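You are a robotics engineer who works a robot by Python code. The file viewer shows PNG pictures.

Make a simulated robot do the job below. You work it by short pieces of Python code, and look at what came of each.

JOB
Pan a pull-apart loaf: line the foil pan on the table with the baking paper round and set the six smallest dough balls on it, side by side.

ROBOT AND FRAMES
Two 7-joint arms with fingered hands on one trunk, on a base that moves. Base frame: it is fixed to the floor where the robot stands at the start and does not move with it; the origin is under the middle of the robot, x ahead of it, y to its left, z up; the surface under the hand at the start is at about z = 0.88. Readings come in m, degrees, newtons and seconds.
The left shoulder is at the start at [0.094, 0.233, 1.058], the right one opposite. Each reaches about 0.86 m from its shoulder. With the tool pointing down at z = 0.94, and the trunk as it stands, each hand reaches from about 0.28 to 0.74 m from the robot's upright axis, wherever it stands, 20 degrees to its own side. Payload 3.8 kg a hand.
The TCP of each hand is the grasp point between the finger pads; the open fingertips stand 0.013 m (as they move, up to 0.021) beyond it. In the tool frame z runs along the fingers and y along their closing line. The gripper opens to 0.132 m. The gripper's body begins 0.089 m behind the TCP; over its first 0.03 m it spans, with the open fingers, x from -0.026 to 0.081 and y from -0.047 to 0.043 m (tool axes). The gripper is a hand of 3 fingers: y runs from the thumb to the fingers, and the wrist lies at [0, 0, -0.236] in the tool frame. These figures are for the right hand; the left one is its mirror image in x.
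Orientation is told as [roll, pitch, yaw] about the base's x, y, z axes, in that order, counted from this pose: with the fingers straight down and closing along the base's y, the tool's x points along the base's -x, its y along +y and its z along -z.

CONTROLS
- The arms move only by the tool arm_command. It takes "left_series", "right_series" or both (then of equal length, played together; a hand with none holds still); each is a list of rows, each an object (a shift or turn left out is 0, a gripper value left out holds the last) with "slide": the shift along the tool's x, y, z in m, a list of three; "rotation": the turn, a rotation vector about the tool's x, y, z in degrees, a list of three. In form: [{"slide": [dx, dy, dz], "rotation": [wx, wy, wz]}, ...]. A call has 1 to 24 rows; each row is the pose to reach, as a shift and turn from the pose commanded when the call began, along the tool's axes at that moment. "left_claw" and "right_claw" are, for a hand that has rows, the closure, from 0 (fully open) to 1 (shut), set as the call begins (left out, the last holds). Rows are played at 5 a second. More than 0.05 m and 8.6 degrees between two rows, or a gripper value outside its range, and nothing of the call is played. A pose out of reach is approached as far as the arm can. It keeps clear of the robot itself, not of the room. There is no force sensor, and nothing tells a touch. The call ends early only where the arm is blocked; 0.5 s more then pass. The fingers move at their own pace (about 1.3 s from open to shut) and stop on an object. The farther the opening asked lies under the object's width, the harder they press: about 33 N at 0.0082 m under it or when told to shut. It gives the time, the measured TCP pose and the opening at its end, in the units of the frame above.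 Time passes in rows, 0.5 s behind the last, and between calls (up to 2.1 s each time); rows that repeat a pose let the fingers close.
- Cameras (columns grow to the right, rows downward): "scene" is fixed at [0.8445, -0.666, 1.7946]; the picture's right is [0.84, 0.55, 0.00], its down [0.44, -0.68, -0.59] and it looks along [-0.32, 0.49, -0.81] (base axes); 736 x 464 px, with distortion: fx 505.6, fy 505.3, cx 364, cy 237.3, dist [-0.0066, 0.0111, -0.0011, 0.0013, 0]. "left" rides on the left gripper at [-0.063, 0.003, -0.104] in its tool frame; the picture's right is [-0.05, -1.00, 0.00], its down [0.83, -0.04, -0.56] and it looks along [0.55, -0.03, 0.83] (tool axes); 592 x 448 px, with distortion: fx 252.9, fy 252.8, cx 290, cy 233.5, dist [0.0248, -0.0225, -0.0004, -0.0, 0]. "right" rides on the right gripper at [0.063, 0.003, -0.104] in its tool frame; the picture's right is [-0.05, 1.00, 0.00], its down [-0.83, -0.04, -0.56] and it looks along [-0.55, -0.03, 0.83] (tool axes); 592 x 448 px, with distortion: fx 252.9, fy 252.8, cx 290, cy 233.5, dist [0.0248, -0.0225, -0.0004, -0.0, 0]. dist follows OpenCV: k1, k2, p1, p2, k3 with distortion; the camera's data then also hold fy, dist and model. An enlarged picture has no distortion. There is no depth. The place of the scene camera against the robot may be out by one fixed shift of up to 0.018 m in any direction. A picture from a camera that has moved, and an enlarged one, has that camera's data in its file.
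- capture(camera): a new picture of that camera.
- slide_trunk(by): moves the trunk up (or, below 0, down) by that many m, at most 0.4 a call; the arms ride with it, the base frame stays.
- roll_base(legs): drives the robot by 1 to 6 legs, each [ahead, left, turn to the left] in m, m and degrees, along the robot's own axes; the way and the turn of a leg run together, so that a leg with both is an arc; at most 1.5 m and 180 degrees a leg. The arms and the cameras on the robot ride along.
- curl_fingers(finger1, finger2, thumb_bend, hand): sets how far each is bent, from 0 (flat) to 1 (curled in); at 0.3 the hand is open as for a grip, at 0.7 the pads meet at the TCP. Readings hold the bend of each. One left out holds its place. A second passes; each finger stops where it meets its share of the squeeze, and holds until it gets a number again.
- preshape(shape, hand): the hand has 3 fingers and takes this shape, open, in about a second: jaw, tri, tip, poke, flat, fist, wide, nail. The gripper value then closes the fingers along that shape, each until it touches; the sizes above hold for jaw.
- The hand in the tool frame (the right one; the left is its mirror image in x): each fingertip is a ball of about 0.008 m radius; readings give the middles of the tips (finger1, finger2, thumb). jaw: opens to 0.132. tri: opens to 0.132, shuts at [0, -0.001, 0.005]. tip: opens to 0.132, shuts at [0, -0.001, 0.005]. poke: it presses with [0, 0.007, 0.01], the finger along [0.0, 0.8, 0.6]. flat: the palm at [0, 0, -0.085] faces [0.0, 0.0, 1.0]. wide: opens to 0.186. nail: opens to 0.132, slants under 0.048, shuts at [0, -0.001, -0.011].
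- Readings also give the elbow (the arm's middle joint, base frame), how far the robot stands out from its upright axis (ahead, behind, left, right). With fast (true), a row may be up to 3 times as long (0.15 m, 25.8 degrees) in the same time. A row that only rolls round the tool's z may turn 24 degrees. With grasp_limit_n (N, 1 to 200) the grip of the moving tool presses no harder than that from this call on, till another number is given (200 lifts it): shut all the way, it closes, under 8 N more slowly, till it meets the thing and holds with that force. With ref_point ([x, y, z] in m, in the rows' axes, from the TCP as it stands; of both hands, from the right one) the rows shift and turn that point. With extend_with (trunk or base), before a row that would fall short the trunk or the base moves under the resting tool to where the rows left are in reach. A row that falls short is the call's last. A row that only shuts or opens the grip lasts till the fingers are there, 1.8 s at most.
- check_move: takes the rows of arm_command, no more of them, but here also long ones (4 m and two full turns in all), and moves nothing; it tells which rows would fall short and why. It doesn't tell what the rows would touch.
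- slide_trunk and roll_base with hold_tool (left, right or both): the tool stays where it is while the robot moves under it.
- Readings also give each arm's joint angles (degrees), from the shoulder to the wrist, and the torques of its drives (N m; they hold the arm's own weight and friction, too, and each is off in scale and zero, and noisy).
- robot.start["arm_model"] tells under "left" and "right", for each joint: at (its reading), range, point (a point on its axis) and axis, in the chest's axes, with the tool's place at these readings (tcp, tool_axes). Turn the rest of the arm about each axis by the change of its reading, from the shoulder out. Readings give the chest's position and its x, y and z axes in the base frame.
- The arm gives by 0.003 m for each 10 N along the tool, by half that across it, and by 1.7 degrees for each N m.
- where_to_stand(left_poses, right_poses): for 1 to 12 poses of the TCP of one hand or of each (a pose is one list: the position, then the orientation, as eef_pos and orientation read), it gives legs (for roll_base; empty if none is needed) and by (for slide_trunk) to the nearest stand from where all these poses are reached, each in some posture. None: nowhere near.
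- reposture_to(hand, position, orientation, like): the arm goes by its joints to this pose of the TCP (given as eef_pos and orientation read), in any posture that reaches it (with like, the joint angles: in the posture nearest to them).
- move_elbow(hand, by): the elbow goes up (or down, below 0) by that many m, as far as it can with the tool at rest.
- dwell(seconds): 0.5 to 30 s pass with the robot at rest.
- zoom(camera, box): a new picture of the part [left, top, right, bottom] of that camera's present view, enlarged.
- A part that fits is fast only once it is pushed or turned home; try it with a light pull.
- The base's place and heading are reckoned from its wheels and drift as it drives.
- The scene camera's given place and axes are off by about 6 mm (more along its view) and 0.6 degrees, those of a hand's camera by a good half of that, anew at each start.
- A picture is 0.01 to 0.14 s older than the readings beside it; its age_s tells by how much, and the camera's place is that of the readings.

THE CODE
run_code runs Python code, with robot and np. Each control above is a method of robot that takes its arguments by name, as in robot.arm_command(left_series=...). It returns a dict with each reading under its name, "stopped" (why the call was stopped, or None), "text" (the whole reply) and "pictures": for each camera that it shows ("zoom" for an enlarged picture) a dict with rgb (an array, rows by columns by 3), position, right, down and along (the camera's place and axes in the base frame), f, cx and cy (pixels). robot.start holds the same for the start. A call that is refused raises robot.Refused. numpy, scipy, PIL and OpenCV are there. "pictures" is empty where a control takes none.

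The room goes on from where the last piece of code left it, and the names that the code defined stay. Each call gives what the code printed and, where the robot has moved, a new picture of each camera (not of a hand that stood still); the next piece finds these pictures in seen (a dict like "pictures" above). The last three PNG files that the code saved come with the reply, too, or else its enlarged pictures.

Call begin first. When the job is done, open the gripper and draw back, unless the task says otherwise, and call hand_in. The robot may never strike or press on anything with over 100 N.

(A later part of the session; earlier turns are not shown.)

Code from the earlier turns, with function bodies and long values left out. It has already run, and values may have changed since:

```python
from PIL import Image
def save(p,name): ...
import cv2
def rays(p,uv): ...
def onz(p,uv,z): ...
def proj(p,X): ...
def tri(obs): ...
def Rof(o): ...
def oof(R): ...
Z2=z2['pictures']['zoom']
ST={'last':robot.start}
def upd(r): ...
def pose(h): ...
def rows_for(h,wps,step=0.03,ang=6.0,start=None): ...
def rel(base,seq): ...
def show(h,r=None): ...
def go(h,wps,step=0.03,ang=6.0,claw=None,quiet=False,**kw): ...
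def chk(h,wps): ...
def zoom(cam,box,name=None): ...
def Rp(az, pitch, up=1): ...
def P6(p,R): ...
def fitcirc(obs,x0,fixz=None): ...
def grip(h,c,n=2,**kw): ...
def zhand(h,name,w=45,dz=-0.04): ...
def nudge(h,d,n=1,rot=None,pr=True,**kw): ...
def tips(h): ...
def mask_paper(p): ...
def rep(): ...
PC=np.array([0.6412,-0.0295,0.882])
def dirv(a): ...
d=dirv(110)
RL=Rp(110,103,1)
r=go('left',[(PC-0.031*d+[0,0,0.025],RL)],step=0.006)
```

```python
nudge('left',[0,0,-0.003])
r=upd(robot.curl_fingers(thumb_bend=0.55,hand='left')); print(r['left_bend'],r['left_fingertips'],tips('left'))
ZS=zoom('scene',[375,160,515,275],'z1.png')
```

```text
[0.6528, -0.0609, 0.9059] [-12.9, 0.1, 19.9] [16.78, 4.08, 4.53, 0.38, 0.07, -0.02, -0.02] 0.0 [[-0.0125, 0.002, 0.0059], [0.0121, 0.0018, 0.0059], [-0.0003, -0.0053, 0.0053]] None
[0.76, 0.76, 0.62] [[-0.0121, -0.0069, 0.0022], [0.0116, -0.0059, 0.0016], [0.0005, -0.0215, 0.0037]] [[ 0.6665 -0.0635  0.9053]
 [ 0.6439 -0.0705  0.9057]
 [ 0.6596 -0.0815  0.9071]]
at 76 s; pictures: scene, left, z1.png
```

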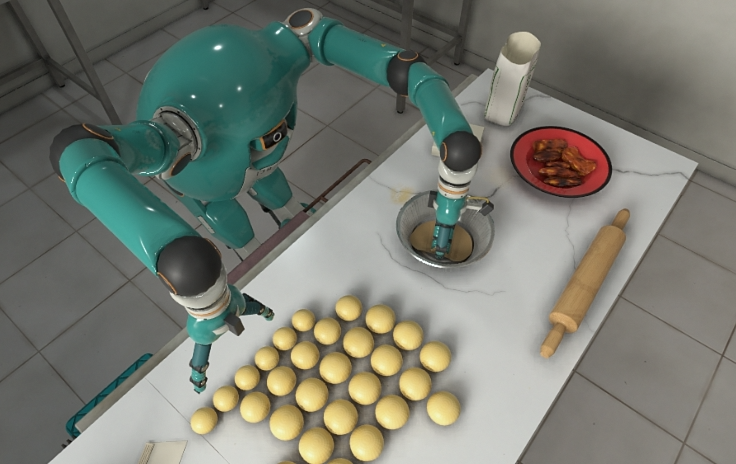

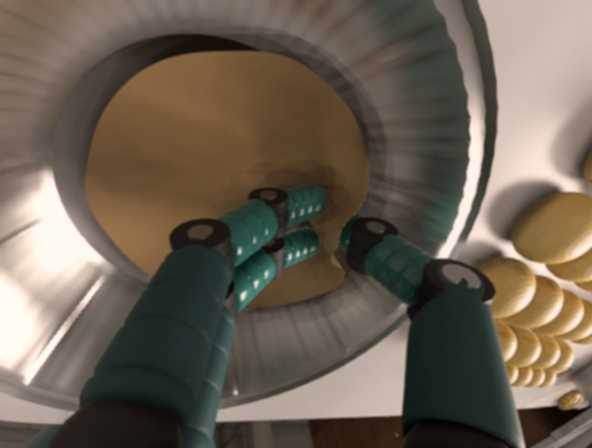

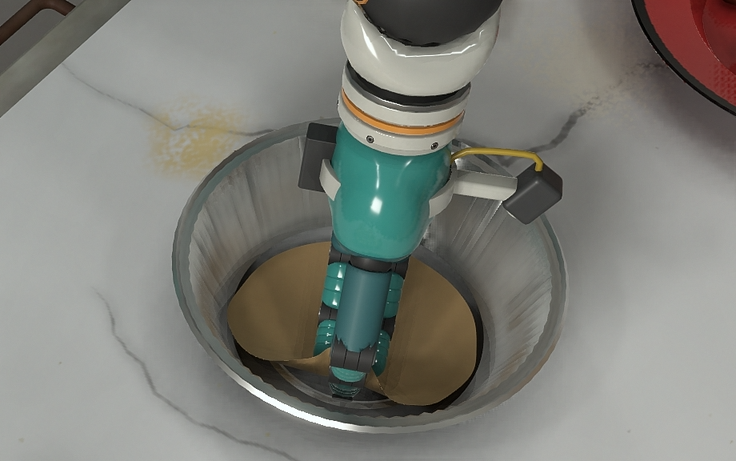

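```python
r=upd(robot.curl_fingers(finger1=0.68,finger2=0.68,thumb_bend=0.53,hand='left')); print(r['left_bend'],r['left_fingertips'])
r=upd(robot.dwell(seconds=1.0)); print(r['left_bend'],r['left_fingertips'],tips('left'))
ZS=zoom('scene',[375,160,515,275],'z1.png')
```

```text
[0.71, 0.71, 0.54] [[-0.0116, 0.005, 0.0038], [0.0115, 0.0062, 0.0045], [0.0, -0.0369, 0.0046]]
[0.68, 0.68, 0.54] [[-0.0119, 0.0103, 0.005], [0.0118, 0.011, 0.0053], [0.0003, -0.037, 0.0049]] [[ 0.6608 -0.0484  0.8987]
 [ 0.6383 -0.0559  0.8983]
 [ 0.6651 -0.0958  0.9094]]
at 78 s; pictures: scene, left, z1.png
```

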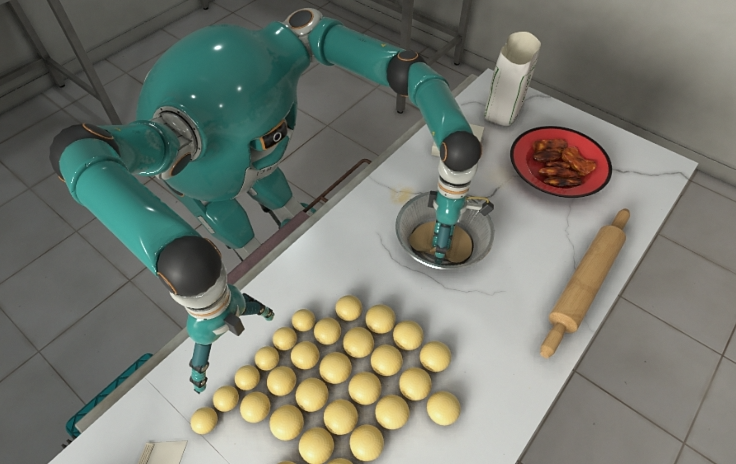

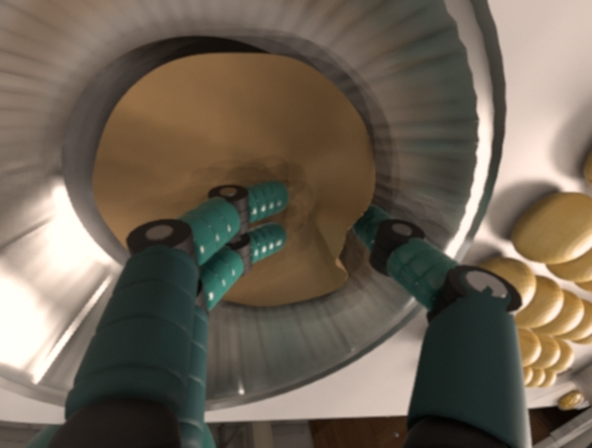

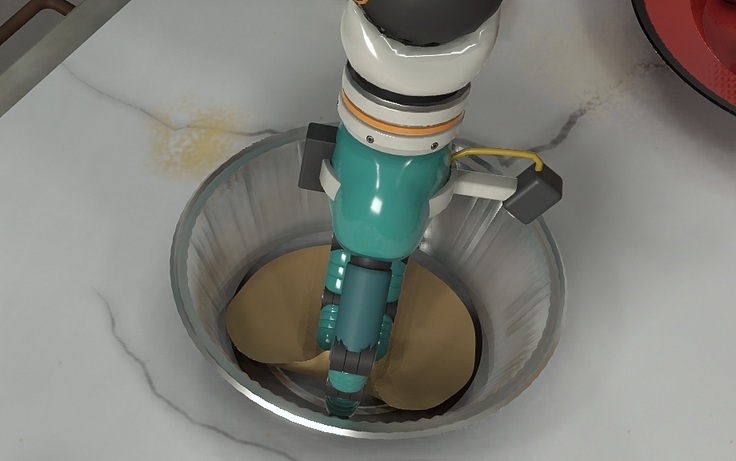

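```python
nudge('left',0.006*d,2)
nudge('left',[0,0,-0.003],2)
nudge('left',[0,0,-0.002],2); print(tips('left'))
r=upd(robot.curl_fingers(finger1=0.62,finger2=0.62,hand='left'))
r=upd(robot.dwell(seconds=1.0)); print(r['left_bend'],r['left_eef_pos'],r['left_joint torques'],tips('left'))
ZS=zoom('scene',[375,160,515,275],'z1.png')
```

```text
[0.65, -0.0556, 0.9045] [-12.9, 0.0, 19.9] [17.07, 3.91, 4.63, 0.51, 0.22, 0.09, -0.03] 0.0344 [[-0.0119, 0.0103, 0.005], [0.0118, 0.011, 0.0053], [0.0003, -0.037, 0.0049]] None
[0.651, -0.0544, 0.9008] [-12.8, 0.1, 19.9] [16.81, 4.11, 4.69, 0.44, 0.08, -0.07, -0.01] 0.0344 [[-0.0119, 0.0103, 0.005], [0.0118, 0.011, 0.0053], [0.0003, -0.037, 0.0049]] None
[0.6505, -0.0542, 0.9006] [-12.9, 0.1, 19.9] [16.0, 3.7, 4.53, 0.66, 0.07, 0.04, -0.04] 0.0342 [[-0.0119, 0.0103, 0.005], [0.0118, 0.011, 0.0053], [0.0003, -0.037, 0.0049]] None
[[ 0.6586 -0.0418  0.8934]
 [ 0.6361 -0.0493  0.893 ]
 [ 0.6629 -0.0892  0.9041]]
[0.63, 0.63, 0.54] [0.6508, -0.0542, 0.9016] [14.99, 3.12, 3.91, 0.28, 0.03, 0.19, -0.05] [[ 0.6558 -0.034   0.8929]
 [ 0.633  -0.0416  0.8924]
 [ 0.6632 -0.0892  0.905 ]]
at 82 s; pictures: scene, left, z1.png
```

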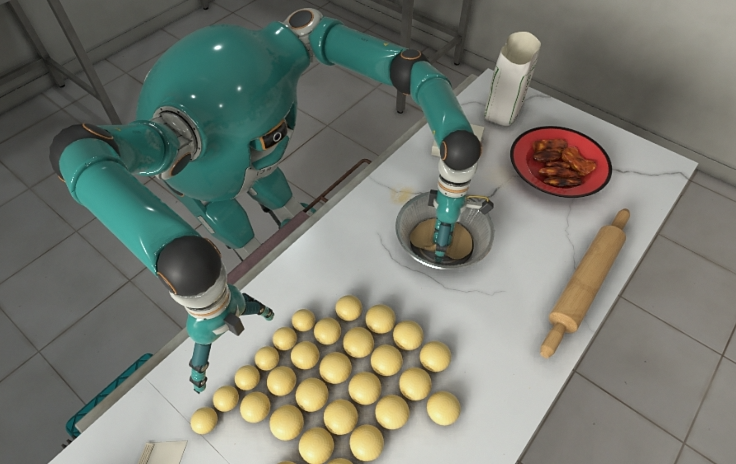

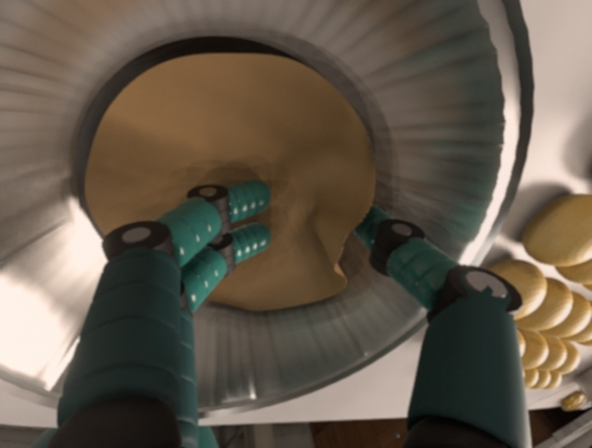

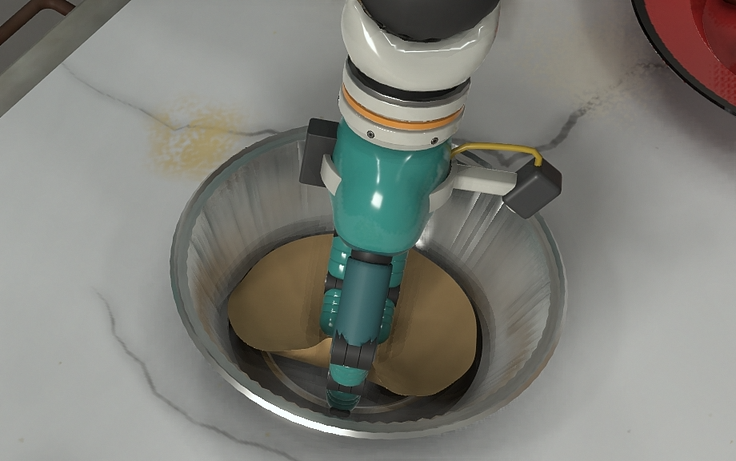

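```python
a=zoom('left',[280,160,430,310],'z1.png')
b=zoom('scene',[415,225,470,268],'z2.png')
print(ST['last']['text'])
```

```text
time: 82.5
left_eef_pos: [0.6508, -0.0542, 0.9016]
left_orientation: [-12.8, 0.0, 19.9]
left_opening: 0.0422
left_shape: fingers
left_bend: [0.63, 0.63, 0.54]
left_fingertips: [[-0.0116, 0.0188, 0.0046], [0.0124, 0.0195, 0.005], [0.0003, -0.037, 0.0049]]
left_joint angles: [126.0, 25.9, -71.3, 46.3, -83.5, 86.2, -21.5]
left_joint torques: [14.99, 3.12, 3.91, 0.28, 0.03, 0.19, -0.05]
left_elbow: [0.4162, 0.1951, 1.0907]
right_eef_pos: [0.4996, -0.4999, 1.0407]
right_orientation: [0.3, 0.0, 0.0]
right_opening: 0.1319
right_shape: jaw
right_bend: [0.3, 0.3, 0.3]
right_fingertips: [[0.0121, 0.0737, 0.0046], [-0.0119, 0.0743, 0.0055], [-0.0005, -0.0751, 0.004]]
right_joint angles: [4.2, 142.2, 9.3, 62.1, -38.2, 91.7, 81.1]
right_joint torques: [8.22, 8.56, 3.83, -3.52, -0.03, 0.02, 0.03]
right_elbow: [0.2088, -0.4353, 1.2438]
trunk travel left (down, up): [-0.34, 0.142]
robot x, y, heading: [-0.0028, 0.0001, -0.1]
stands out: [0.725, 0.28, 0.3, 0.585]
chest position: [0.0479, -0.0001, 1.038]
chest axes: [[0.8669, 0.0, -0.4984], [0.0, 1.0, 0.0], [0.4984, 0.0, 0.8669]]
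at 82 s; pictures: z1.png, z2.png
```

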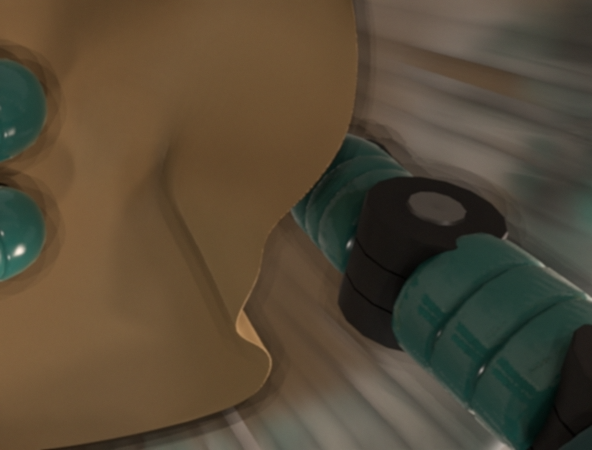

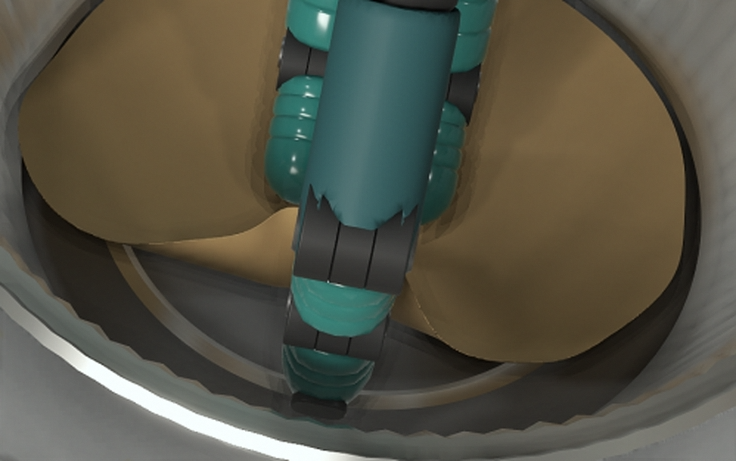

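```python
nudge('left',[0,0,0.012],3)
LH=robot.capture(camera='left')['pictures']['left']; save(LH,'z2.png')
r=go('left',[(PC+[0,0.0,0.06],None),(PC+[-0.02,0.05,0.125],Rp(90,95,1))],step=0.015)
ZS=zoom('scene',[385,180,505,275],'z1.png')
```

```text
[0.6499, -0.0546, 0.912] [-12.8, 0.1, 19.9] [17.46, 3.9, 4.6, 0.21, 0.15, 0.08, -0.04] 0.0445 [[-0.0122, 0.0213, 0.0049], [0.0124, 0.0205, 0.0047], [0.0003, -0.037, 0.0049]] None
left t 85.6 pos [0.6217, 0.02, 1.0072] ori [-4.9, 0.0, 0.3] open 0.0445 q [134.6, 32.8, -69.9, 46.7, -79.9, 104.3, -43.1] elbow [0.4016, 0.2203, 1.144] stopped None
at 86 s; pictures: scene, left, z2.png, z1.png
```

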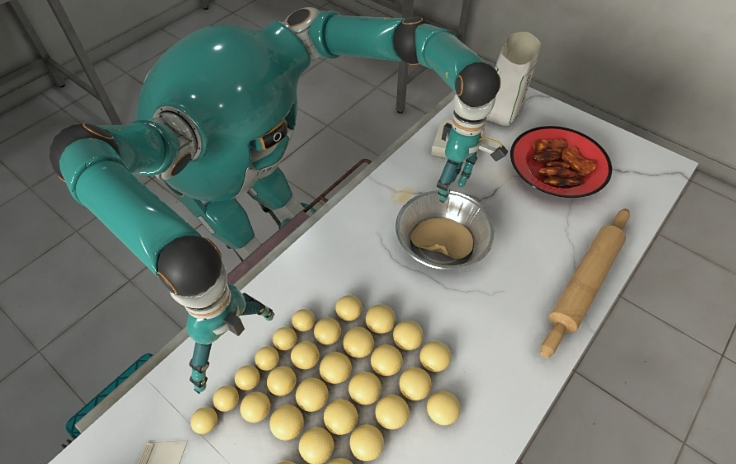

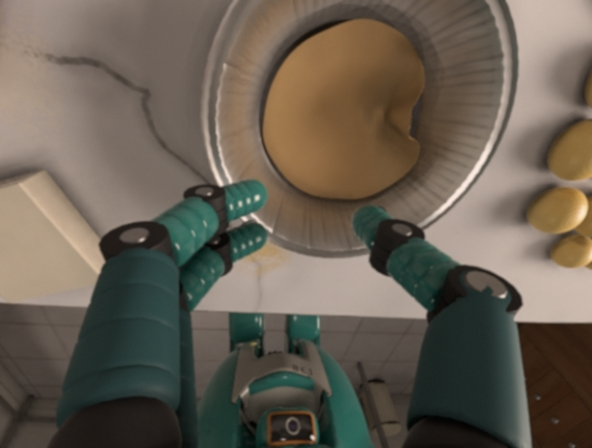

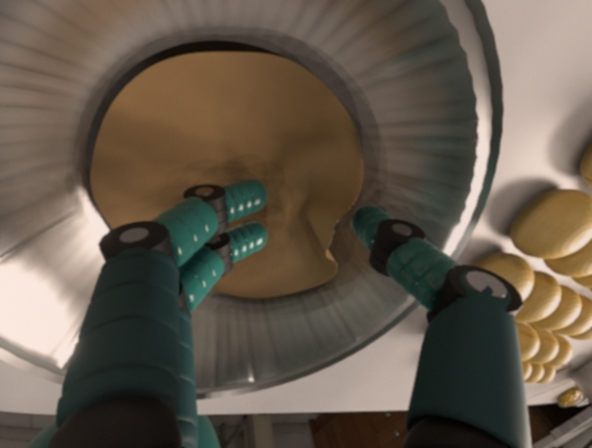

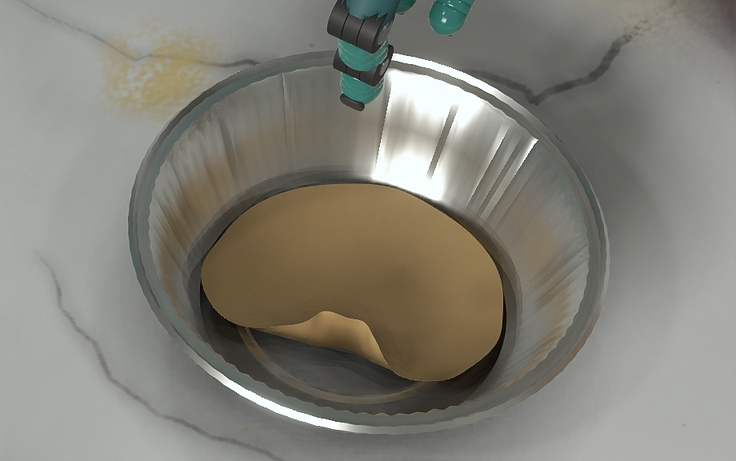

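```python
LI=robot.capture(camera='left')['pictures']['left']
ZI=zoom('left',[250,5,450,205],'z1.png')
SOFF=np.array([0.0095,-0.0065,0])
print('scene pan centre at start',fitcirc([(Z2,[(163,230),(578,262),(360,81),(380,411),(220,350),(520,372),(215,128),(520,148)])],[0.63,-0.02,0.1,0.94],0.94))
print('scene pan now',fitcirc([(ZS,[(128,220),(610,258),(358,50),(380,433),(200,365),(540,385),(190,103),(540,127)])],[0.63,-0.02,0.1,0.94],0.94))
grip('left',0.5,grasp_limit_n=200)
r=upd(robot.curl_fingers(thumb_bend=1.0,hand='left')); r=upd(robot.dwell(seconds=0.7)); print(r['left_bend'],r['left_fingertips'])
r=upd(robot.curl_fingers(finger1=0.66,finger2=0.66,hand='left')); print(r['left_bend'],r['left_fingertips'])
a=zhand('left','z2.png')
```

```text
scene pan centre at start (array([ 0.6343, -0.03  ,  0.1042]), np.float64(0.0011964793990914407))
scene pan now (array([ 0.6345, -0.0329,  0.104 ]), np.float64(0.0015189105678215103))
left open 0.0652 [0.5, 0.5, 0.51] [[-0.0119, 0.0414, 0.0043], [0.0122, 0.0406, 0.0041], [0.0004, -0.0421, 0.0052]] None
[0.5, 0.5, 1.0] [[-0.0119, 0.0414, 0.0043], [0.0122, 0.0406, 0.0041], [0.0005, 0.026, -0.0405]]
[0.64, 0.64, 1.0] [[-0.0121, 0.0171, 0.0068], [0.0119, 0.0182, 0.0061], [0.0005, 0.0274, -0.0361]]
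at 90 s; pictures: scene, left, z1.png, z2.png
```

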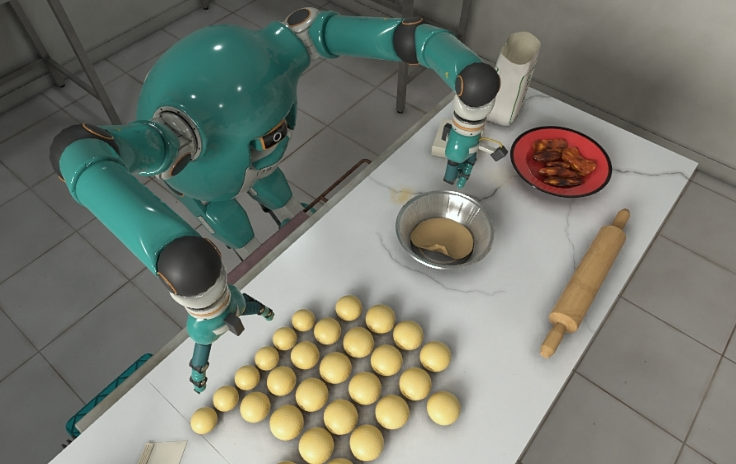

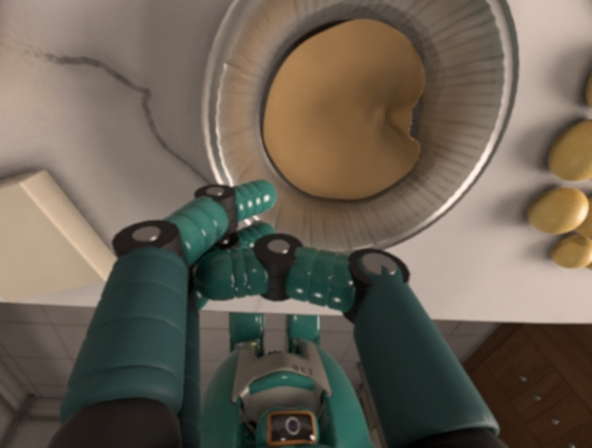

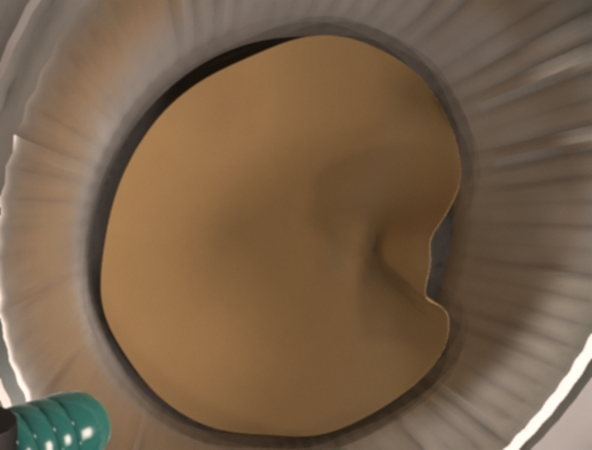

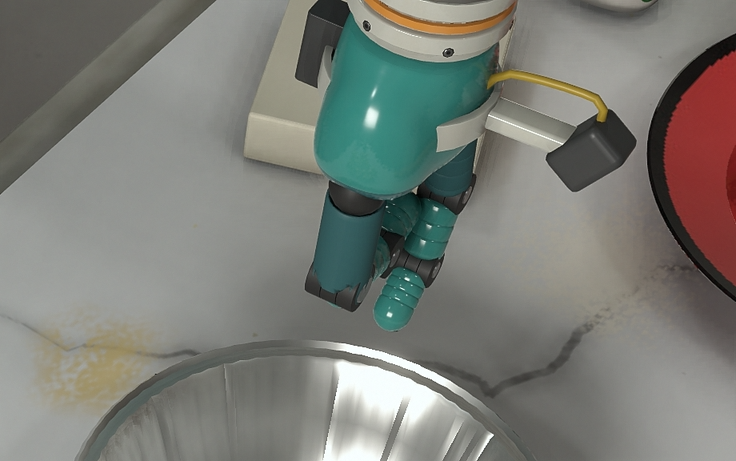

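```python
def shifted(p,o=np.array([0.008,-0.005,0])):
    q=dict(p); q['position']=p['position']+o; return q
ZSs=shifted(ZS)
for a,b in [((427,295),(325,311)),((430,240),(366,323)),((449,325),(270,327)),((459,170),(420,380)),((101,290),(345,184))]:
    print(tri([(ZI,a),(ZSs,b)]))
print('root',onz(ZI,(378,248),0.887))
PC=np.array([0.6412,-0.0322,0.882])
r=upd(robot.curl_fingers(thumb_bend=0.92,finger1=0.62,finger2=0.62,hand='left')); print(r['left_bend'],r['left_fingertips'])
```

```text
(array([ 0.6451, -0.0737,  0.9226]), [0.0015168482836565437, 0.0015168482836562633])
(array([ 0.6621, -0.0693,  0.9224]), [0.0006823709866048372, 0.0006823709866047883])
(array([ 0.6305, -0.0899,  0.9151]), [0.004686205857715567, 0.004686205857715636])
(array([ 0.687 , -0.0765,  0.9122]), [0.005726829558089296, 0.005726829558089374])
(array([0.6183, 0.0316, 0.8706]), [0.014261168550210241, 0.014261168550210142])
root [ 0.655  -0.0694  0.887 ]
[0.62, 0.62, 0.97] [[-0.0125, 0.0205, 0.006], [0.0111, 0.0214, 0.0061], [-0.0003, 0.022, -0.027]]
at 91 s; pictures: scene, left
```

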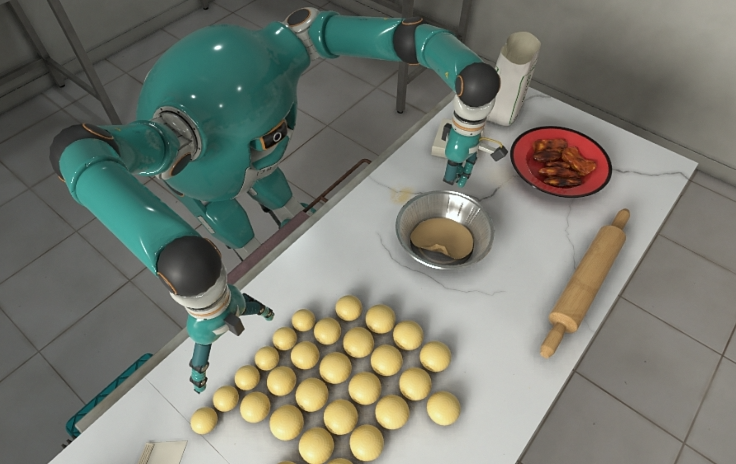

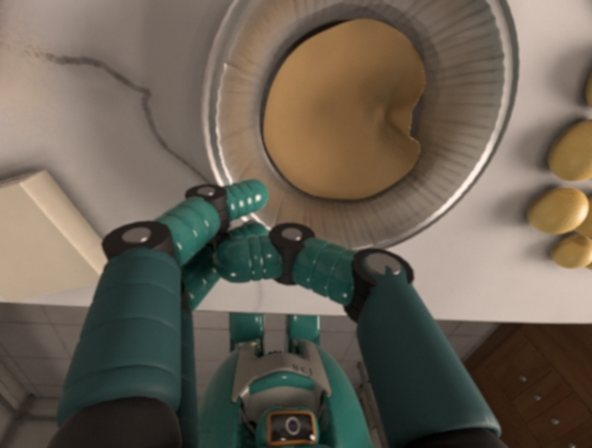

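```python
r=upd(robot.curl_fingers(thumb_bend=0.69,finger1=0.69,finger2=0.69,hand='left')); r=upd(robot.dwell(seconds=0.6)); print(r['left_bend'],r['left_fingertips'])
d=dirv(107)
wp=[(PC+0.0*d+[0,0,0.07],Rp(107,97,1)),(PC-0.006*d+[0,0,0.026],Rp(107,91,1))]
r=chk('left',wp)
if 'every row' in r['text']:
    r=go('left',wp,step=0.012); print(tips('left'),r['left_joint torques'])
ZS=zoom('scene',[385,180,505,275],'z1.png')
```

```text
[0.69, 0.69, 0.69] [[-0.0129, 0.0101, 0.0062], [0.0123, 0.0101, 0.0068], [-0.0002, -0.0114, 0.0035]]
every row is in reach
left fingertips at the last pose, as now bent (base frame): [[0.652, -0.025, 0.902], [0.629, -0.032, 0.902], [0.646, -0.049, 0.904]]
left t 95.3 pos [0.6423, -0.0376, 0.907] ori [-1.1, -0.1, 16.7] open 0.0088 q [130.6, 17.1, -75.2, 30.2, -84.6, 96.8, -31.4] elbow [0.402, 0.1408, 1.1012] stopped None
[[ 0.6518 -0.0243  0.9006]
 [ 0.6277 -0.0316  0.9   ]
 [ 0.6458 -0.0485  0.9037]] [17.46, 3.84, 3.43, -0.17, -0.01, 0.26, -0.06]
at 95 s; pictures: scene, left, z1.png
```

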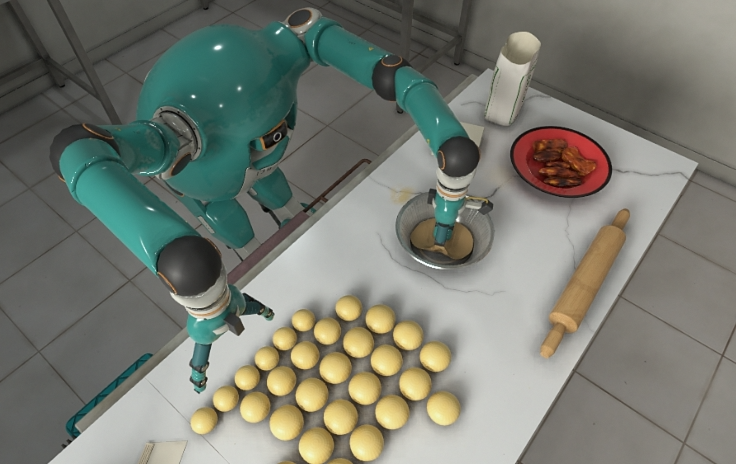

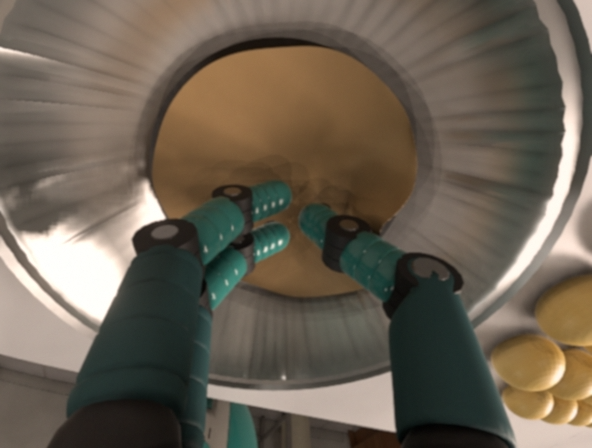

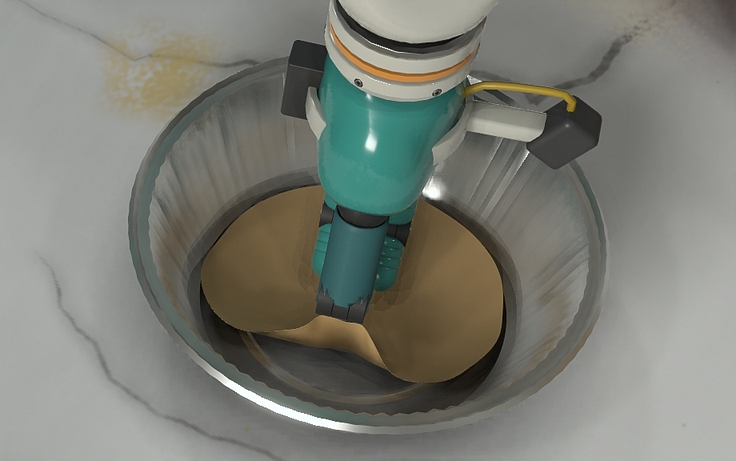

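```python
nudge('left',[0,0,-0.005],2); nudge('left',[0,0,-0.002]); nudge('left',[0,0,-0.0015]); print(tips('left'))
r=upd(robot.curl_fingers(thumb_bend=0.62,hand='left')); print(r['left_bend'],r['left_joint torques'],tips('left'))
ZS=zoom('scene',[385,180,505,275],'z1.png')
r=upd(robot.curl_fingers(thumb_bend=0.55,hand='left')); print(r['left_bend'],r['left_joint torques'],tips('left'))
ZS=zoom('scene',[385,180,505,275],'z2.png')
```

```text
[0.6414, -0.0377, 0.9027] [-1.0, -0.1, 16.7] [16.7, 4.4, 3.56, 0.27, 0.03, 0.11, -0.04] 0.0088 [[-0.0129, 0.0101, 0.0062], [0.0123, 0.0101, 0.0068], [-0.0002, -0.0114, 0.0035]] None
[0.6434, -0.0379, 0.9001] [-1.1, -0.1, 16.7] [16.72, 3.75, 3.74, -0.01, 0.01, 0.14, -0.11] 0.0088 [[-0.0129, 0.0101, 0.0062], [0.0123, 0.0101, 0.0068], [-0.0002, -0.0114, 0.0035]] None
[0.6418, -0.0374, 0.8996] [-1.1, -0.1, 16.7] [16.91, 3.41, 3.51, -0.29, 0.02, 0.17, -0.05] 0.0088 [[-0.0129, 0.0101, 0.0062], [0.0123, 0.0101, 0.0068], [-0.0002, -0.0114, 0.0035]] None
[[ 0.6513 -0.0241  0.8932]
 [ 0.6272 -0.0314  0.8926]
 [ 0.6453 -0.0483  0.8963]]
[0.69, 0.69, 0.62] [17.03, 4.13, 3.61, 0.07, 0.06, 0.14, -0.04] [[ 0.6512 -0.0243  0.8932]
 [ 0.6271 -0.0316  0.8926]
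 [ 0.6481 -0.0587  0.8955]]
[0.69, 0.69, 0.55] [17.11, 3.95, 3.65, 0.18, 0.09, 0.19, -0.04] [[ 0.6512 -0.0243  0.8932]
 [ 0.6271 -0.0316  0.8926]
 [ 0.651  -0.0706  0.896 ]]
at 99 s; pictures: scene, left, z1.png, z2.png
```

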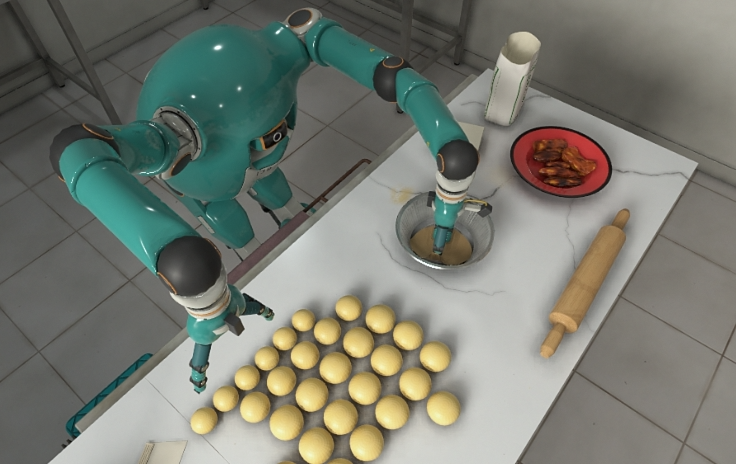

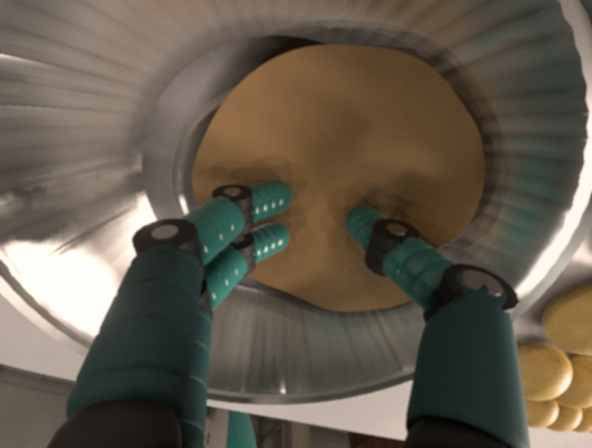

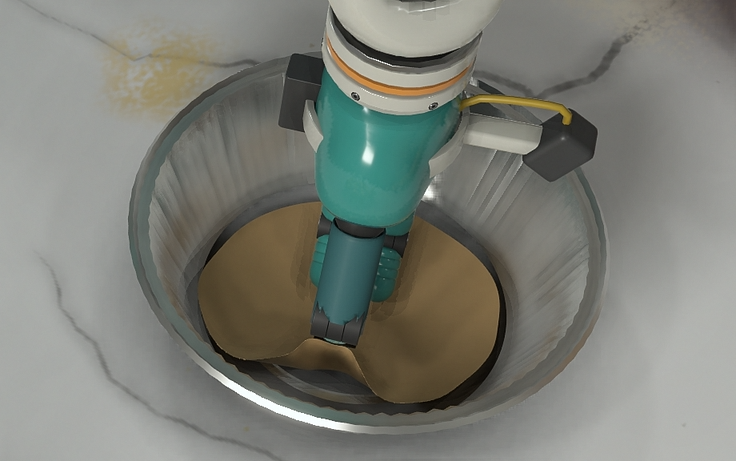

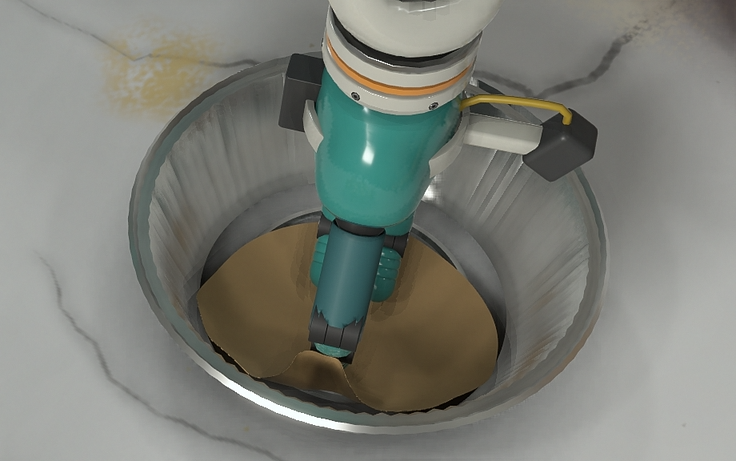

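```python
for i in range(4):
    r=nudge('left',[0,0,-0.0012])
    if r['left_joint torques'][0]<15.3: break
print(tips('left'))
```

```text
[0.6417, -0.0376, 0.8994] [-1.1, -0.1, 16.7] [15.86, 3.77, 3.63, 0.25, 0.03, 0.07, -0.03] 0.0303 [[-0.0129, 0.0101, 0.0062], [0.0123, 0.0101, 0.0068], [0.0006, -0.0342, 0.0043]] None
[0.6424, -0.0393, 0.8986] [-1.1, -0.1, 16.7] [14.76, 3.87, 3.04, 0.39, 0.05, 0.03, -0.02] 0.0299 [[-0.0114, 0.0096, 0.0053], [0.0116, 0.0088, 0.0057], [0.0006, -0.0342, 0.0043]] None
[[ 0.6506 -0.0269  0.8931]
 [ 0.6288 -0.0343  0.8927]
 [ 0.6517 -0.0723  0.895 ]]
at 100 s; pictures: scene
```

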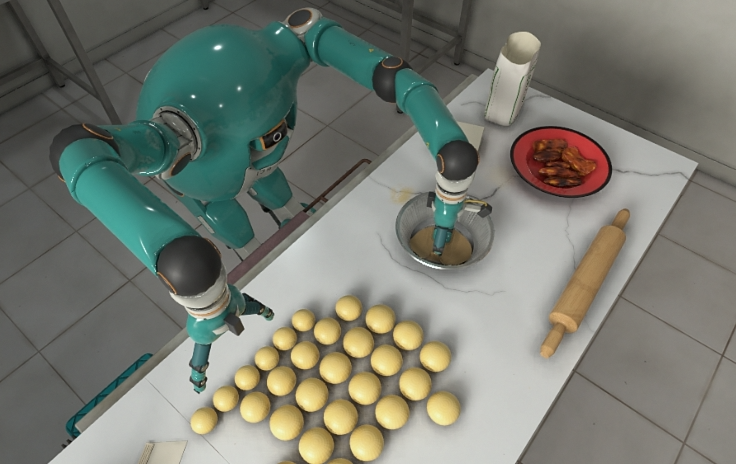

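```python
r=upd(robot.curl_fingers(finger1=0.63,finger2=0.63,hand='left')); print(r['left_bend'],r['left_joint torques'],tips('left'))
a=robot.capture(camera='left')['pictures']['left']; save(a,'z2.png')
r=upd(robot.curl_fingers(finger1=0.56,finger2=0.56,hand='left')); print(r['left_bend'],r['left_joint torques'],tips('left'))
ZS=zoom('scene',[385,180,505,275],'z1.png')
```

```text
[0.64, 0.64, 0.55] [15.49, 3.3, 3.32, 0.06, 0.02, 0.21, -0.01] [[ 0.6487 -0.0187  0.893 ]
 [ 0.6255 -0.027   0.893 ]
 [ 0.6517 -0.0724  0.8945]]
[0.57, 0.57, 0.55] [15.35, 3.22, 3.15, -0.28, 0.05, 0.28, -0.08] [[ 0.6455 -0.0082  0.893 ]
 [ 0.623  -0.0153  0.893 ]
 [ 0.6527 -0.0712  0.8952]]
at 102 s; pictures: scene, left, z2.png, z1.png
```

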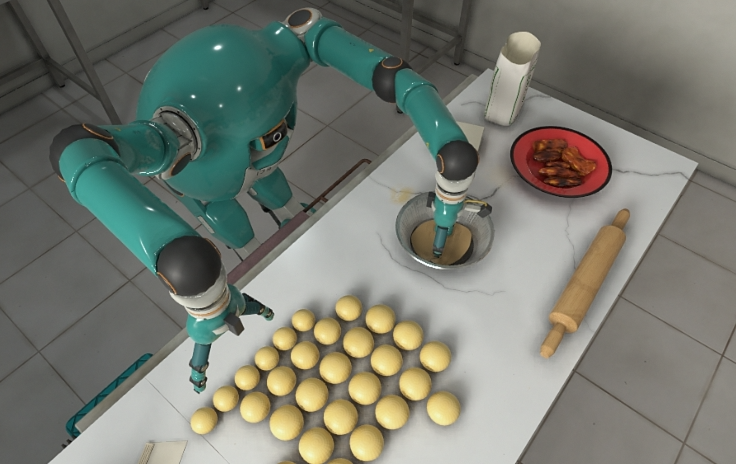

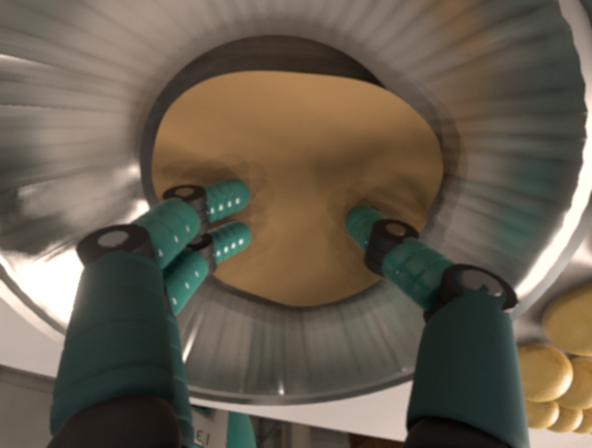

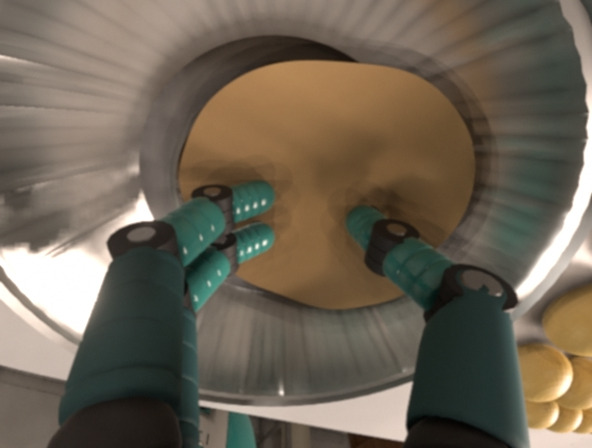

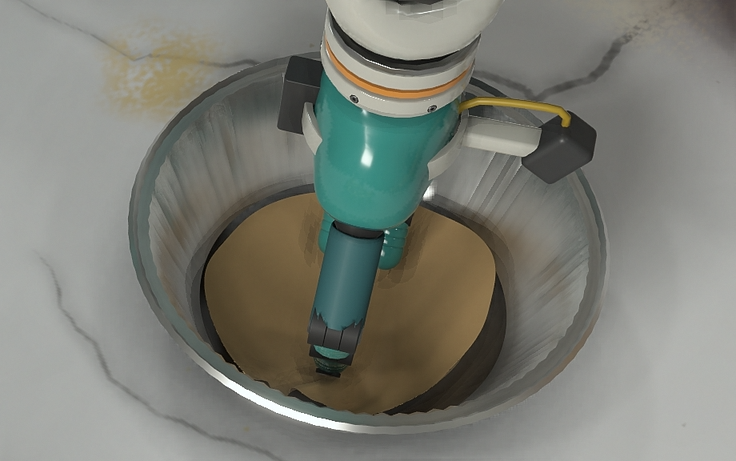

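```python
r=upd(robot.curl_fingers(thumb_bend=0.47,hand='left')); print(r['left_bend'],r['left_joint torques'],tips('left'))
ZS=zoom('scene',[385,180,505,275],'z2.png')
nudge('left',[0,0,0.015],3)
r=go('left',[(PC+[0,0.005,0.07],Rp(107,97,1)),(PC+[-0.02,0.05,0.125],Rp(90,95,1))],step=0.015)
ZS=zoom('scene',[385,180,505,275],'z1.png')
```

```text
[0.54, 0.56, 0.47] [14.87, 3.17, 3.12, -0.19, 0.04, 0.28, -0.04] [[ 0.6441 -0.0037  0.8935]
 [ 0.6214 -0.0134  0.8935]
 [ 0.6554 -0.0848  0.8958]]
[0.6427, -0.0364, 0.9116] [-1.2, -0.1, 16.7] [17.53, 3.75, 3.55, -0.22, 0.06, 0.24, -0.04] 0.0641 [[-0.0128, 0.0302, 0.0054], [0.0124, 0.0311, 0.0048], [0.0005, -0.0471, 0.0039]] None
left t 106.4 pos [0.6216, 0.0149, 1.0074] ori [-5.1, 0.0, 0.1] open 0.0638 q [134.9, 32.2, -69.9, 46.2, -80.0, 104.2, -43.1] elbow [0.402, 0.2202, 1.147] stopped None
at 106 s; pictures: scene, left, z2.png, z1.png
```

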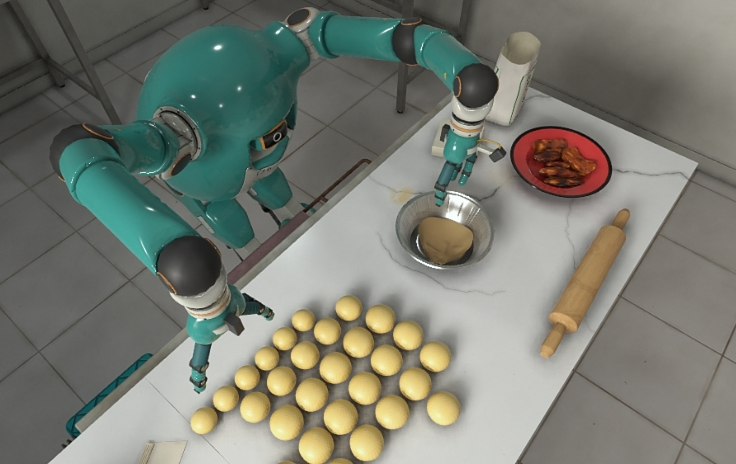

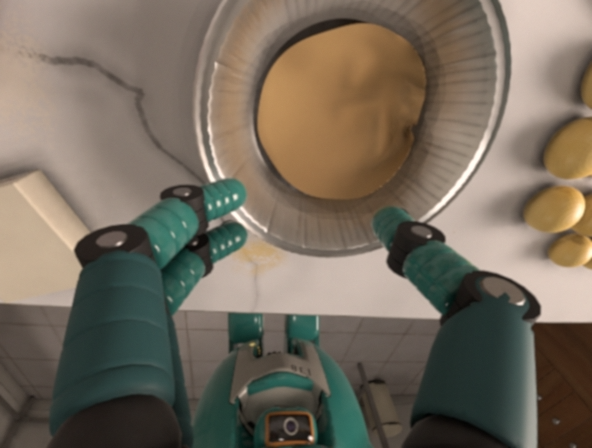

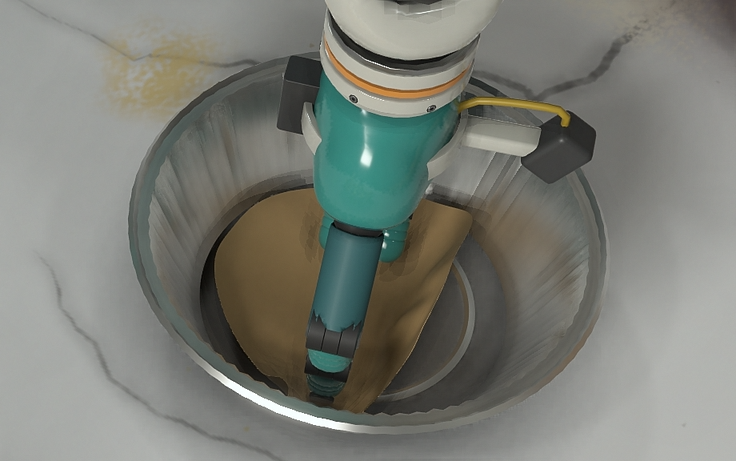

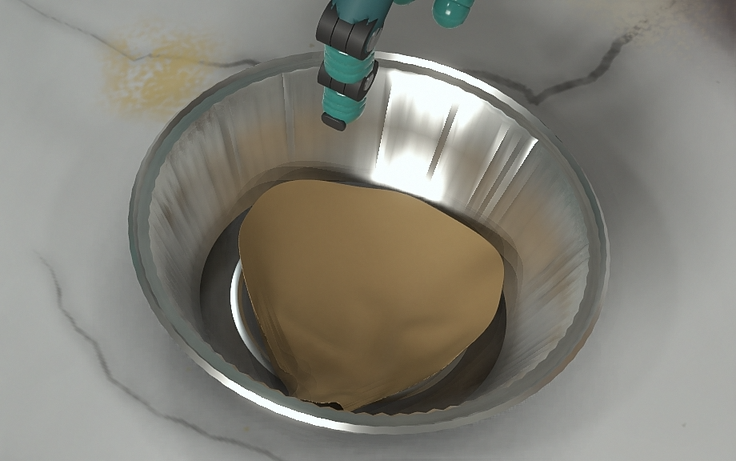

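```python
ZI=zoom('left',[245,5,445,205],'z1.png')
r=upd(robot.dwell(seconds=3))
ZS2=zoom('scene',[405,205,485,275],'z2.png')
```

```text
at 109 s; pictures: scene, z1.png, z2.png
```

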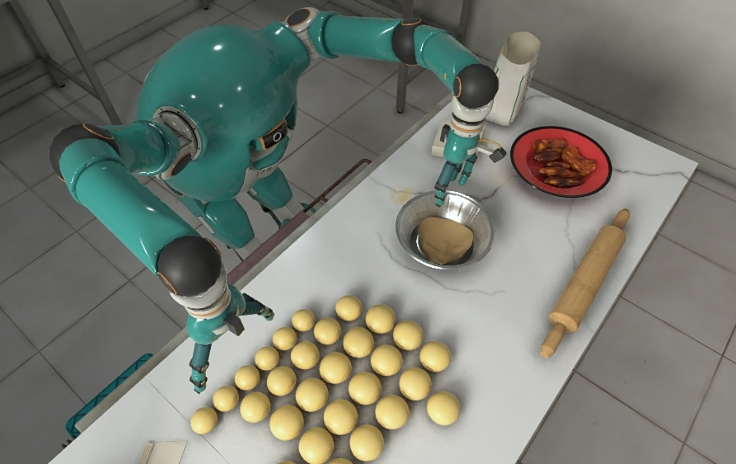

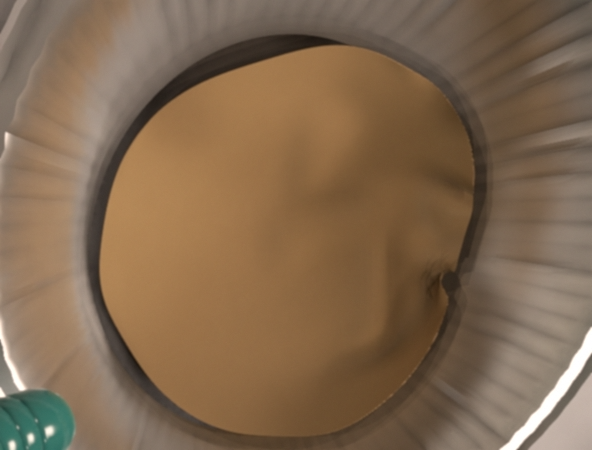

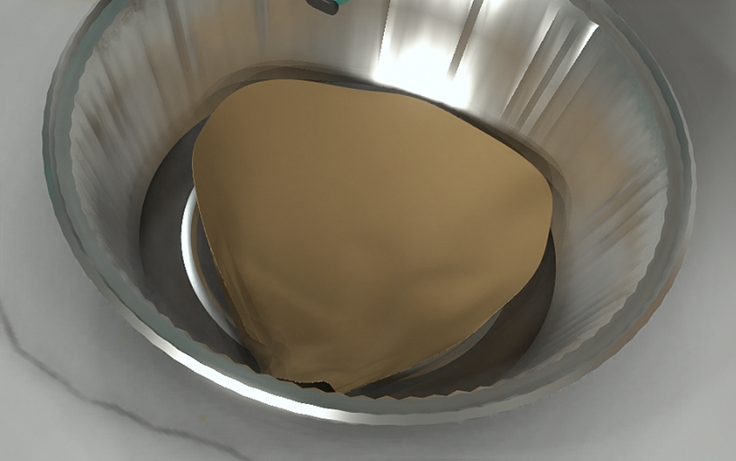

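```python
def outline3d(pa,ca,pb,cb,n=24,zr=(0.875,0.94)):
    # for points of outline a, find heights where they fall on outline b
    out=[]
    cbi=cb.astype(np.float32).reshape(-1,1,2)
    for uv in ca[::max(1,len(ca)//n)]:
        zs=np.arange(zr[0],zr[1],0.001); X=np.array([onz(pa,uv,z) for z in zs]); q=proj(pb,X)
        s=np.array([cv2.pointPolygonTest(cbi,(float(a),float(b)),True) for a,b in q])
        k=np.where(np.sign(s[1:])!=np.sign(s[:-1]))[0]
        out.append([X[i] for i in k])
    return out
def mp(p,smin=95,vmin=45):
    hsv=cv2.cvtColor(cv2.GaussianBlur(np.asarray(p['rgb']).astype(np.uint8),(3,3),0),cv2.COLOR_RGB2HSV)
    m=((hsv[...,0]>=9)&(hsv[...,0]<=26)&(hsv[...,1]>smin)&(hsv[...,2]>vmin)).astype(np.uint8)
    m=cv2.morphologyEx(m,cv2.MORPH_OPEN,np.ones((7,7),np.uint8))
    cs,_=cv2.findContours(m,cv2.RETR_EXTERNAL,cv2.CHAIN_APPROX_NONE)
    return max(cs,key=cv2.contourArea)[:,0,:].astype(float)
ca=mp(ZI,115); cb=mp(ZS2,100)
im=np.asarray(ZI['rgb']).astype(np.uint8).copy(); cv2.polylines(im,[ca.astype(np.int32)],True,(0,255,0)); Image.fromarray(im).save('z1.png')
im=np.asarray(ZS2['rgb']).astype(np.uint8).copy(); cv2.polylines(im,[cb.astype(np.int32)],True,(0,255,0)); Image.fromarray(im).save('z2.png')
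def pol(X): v=X-PC; return (round(float(np.degrees(np.arctan2(v[1],v[0])))),round(float(np.hypot(v[0],v[1])),3),round(float(v[2]),3))
for l in outline3d(ZI,ca,shifted(ZS2),cb): print([pol(X) for X in l])
```

```text
[]
[]
[]
[(37, 0.068, 0.008)]
[(52, 0.068, 0.011)]
[(66, 0.067, 0.004)]
[(79, 0.065, 0.001)]
[(94, 0.065, -0.001)]
[(110, 0.063, 0.002)]
[(129, 0.059, 0.009)]
[(147, 0.055, 0.024)]
[(172, 0.06, 0.015), (165, 0.052, 0.034)]
[(178, 0.053, 0.039), (178, 0.052, 0.04)]
[(-162, 0.056, 0.031)]
[(-144, 0.055, 0.034)]
[(-124, 0.056, 0.032)]
[(-106, 0.061, 0.024)]
[(-92, 0.065, 0.014)]
[(-80, 0.068, 0.01)]
[(-67, 0.07, 0.013)]
[(-53, 0.069, 0.022)]
[(-38, 0.067, 0.029)]
[(-20, 0.065, 0.036)]
[(-6, 0.065, 0.04)]
[]
at 109 s; pictures: z1.png, z2.png
```

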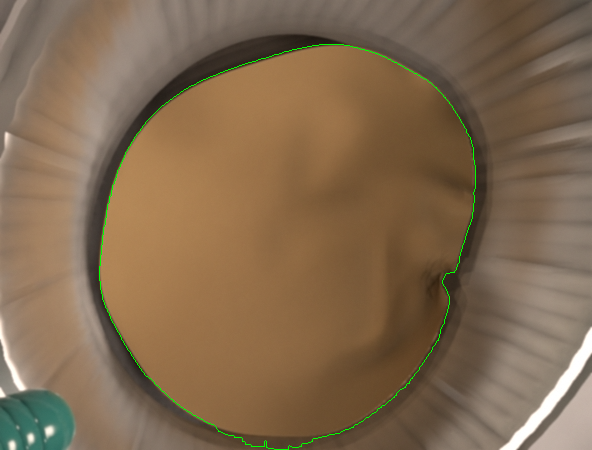

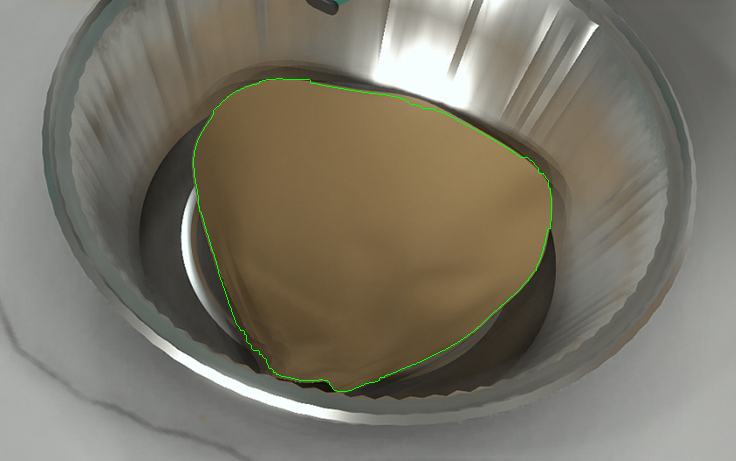

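```python
upd(robot.preshape(shape='jaw',hand='left')); grip('left',0.5)
c=PC+[0,-0.010,0]
wp=[(c+[-0.01,0.02,0.105],Rp(180,95,1)),(c+[0,0,0.06],Rp(180,92,1)),(c+[0,0,0.026],Rp(180,90.5,1))]
r=chk('left',wp)
if 'every row' in r['text']:
    r=go('left',wp[:2],step=0.012,ang=8); a=robot.capture(camera='left')['pictures']['left']; save(a,'z2.png')
    r=go('left',wp[2:],step=0.006); print(tips('left'),r['left_joint torques'])
ZS=zoom('scene',[385,180,505,275],'z1.png')
```

```text
left open 0.0654 [0.5, 0.5, 0.5] [[-0.0117, 0.041, 0.0046], [0.0119, 0.0412, 0.0044], [-0.0003, -0.0417, 0.0037]] None
every row is in reach
left fingertips at the last pose, as now bent (base frame): [[0.6, -0.028, 0.903], [0.6, -0.052, 0.903], [0.683, -0.041, 0.905]]
left t 116.2 pos [0.6409, -0.0394, 0.9412] ori [-2.0, -0.2, 90.0] open 0.0654 q [134.8, 15.6, -77.2, 26.7, -83.2, 98.9, 40.7] elbow [0.3954, 0.1283, 1.1207] stopped None
left t 117.8 pos [0.6407, -0.0431, 0.9088] ori [-0.5, -0.1, 90.0] open 0.0654 q [131.9, 15.0, -77.5, 27.3, -83.2, 97.0, 41.1] elbow [0.3996, 0.1275, 1.102] stopped None
[[ 0.5997 -0.0314  0.9039]
 [ 0.5995 -0.055   0.904 ]
 [ 0.6824 -0.0428  0.9055]] [16.36, 4.32, 3.43, -0.02, 0.01, 0.15, -0.03]
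at 118 s; pictures: scene, left, z2.png, z1.png
```

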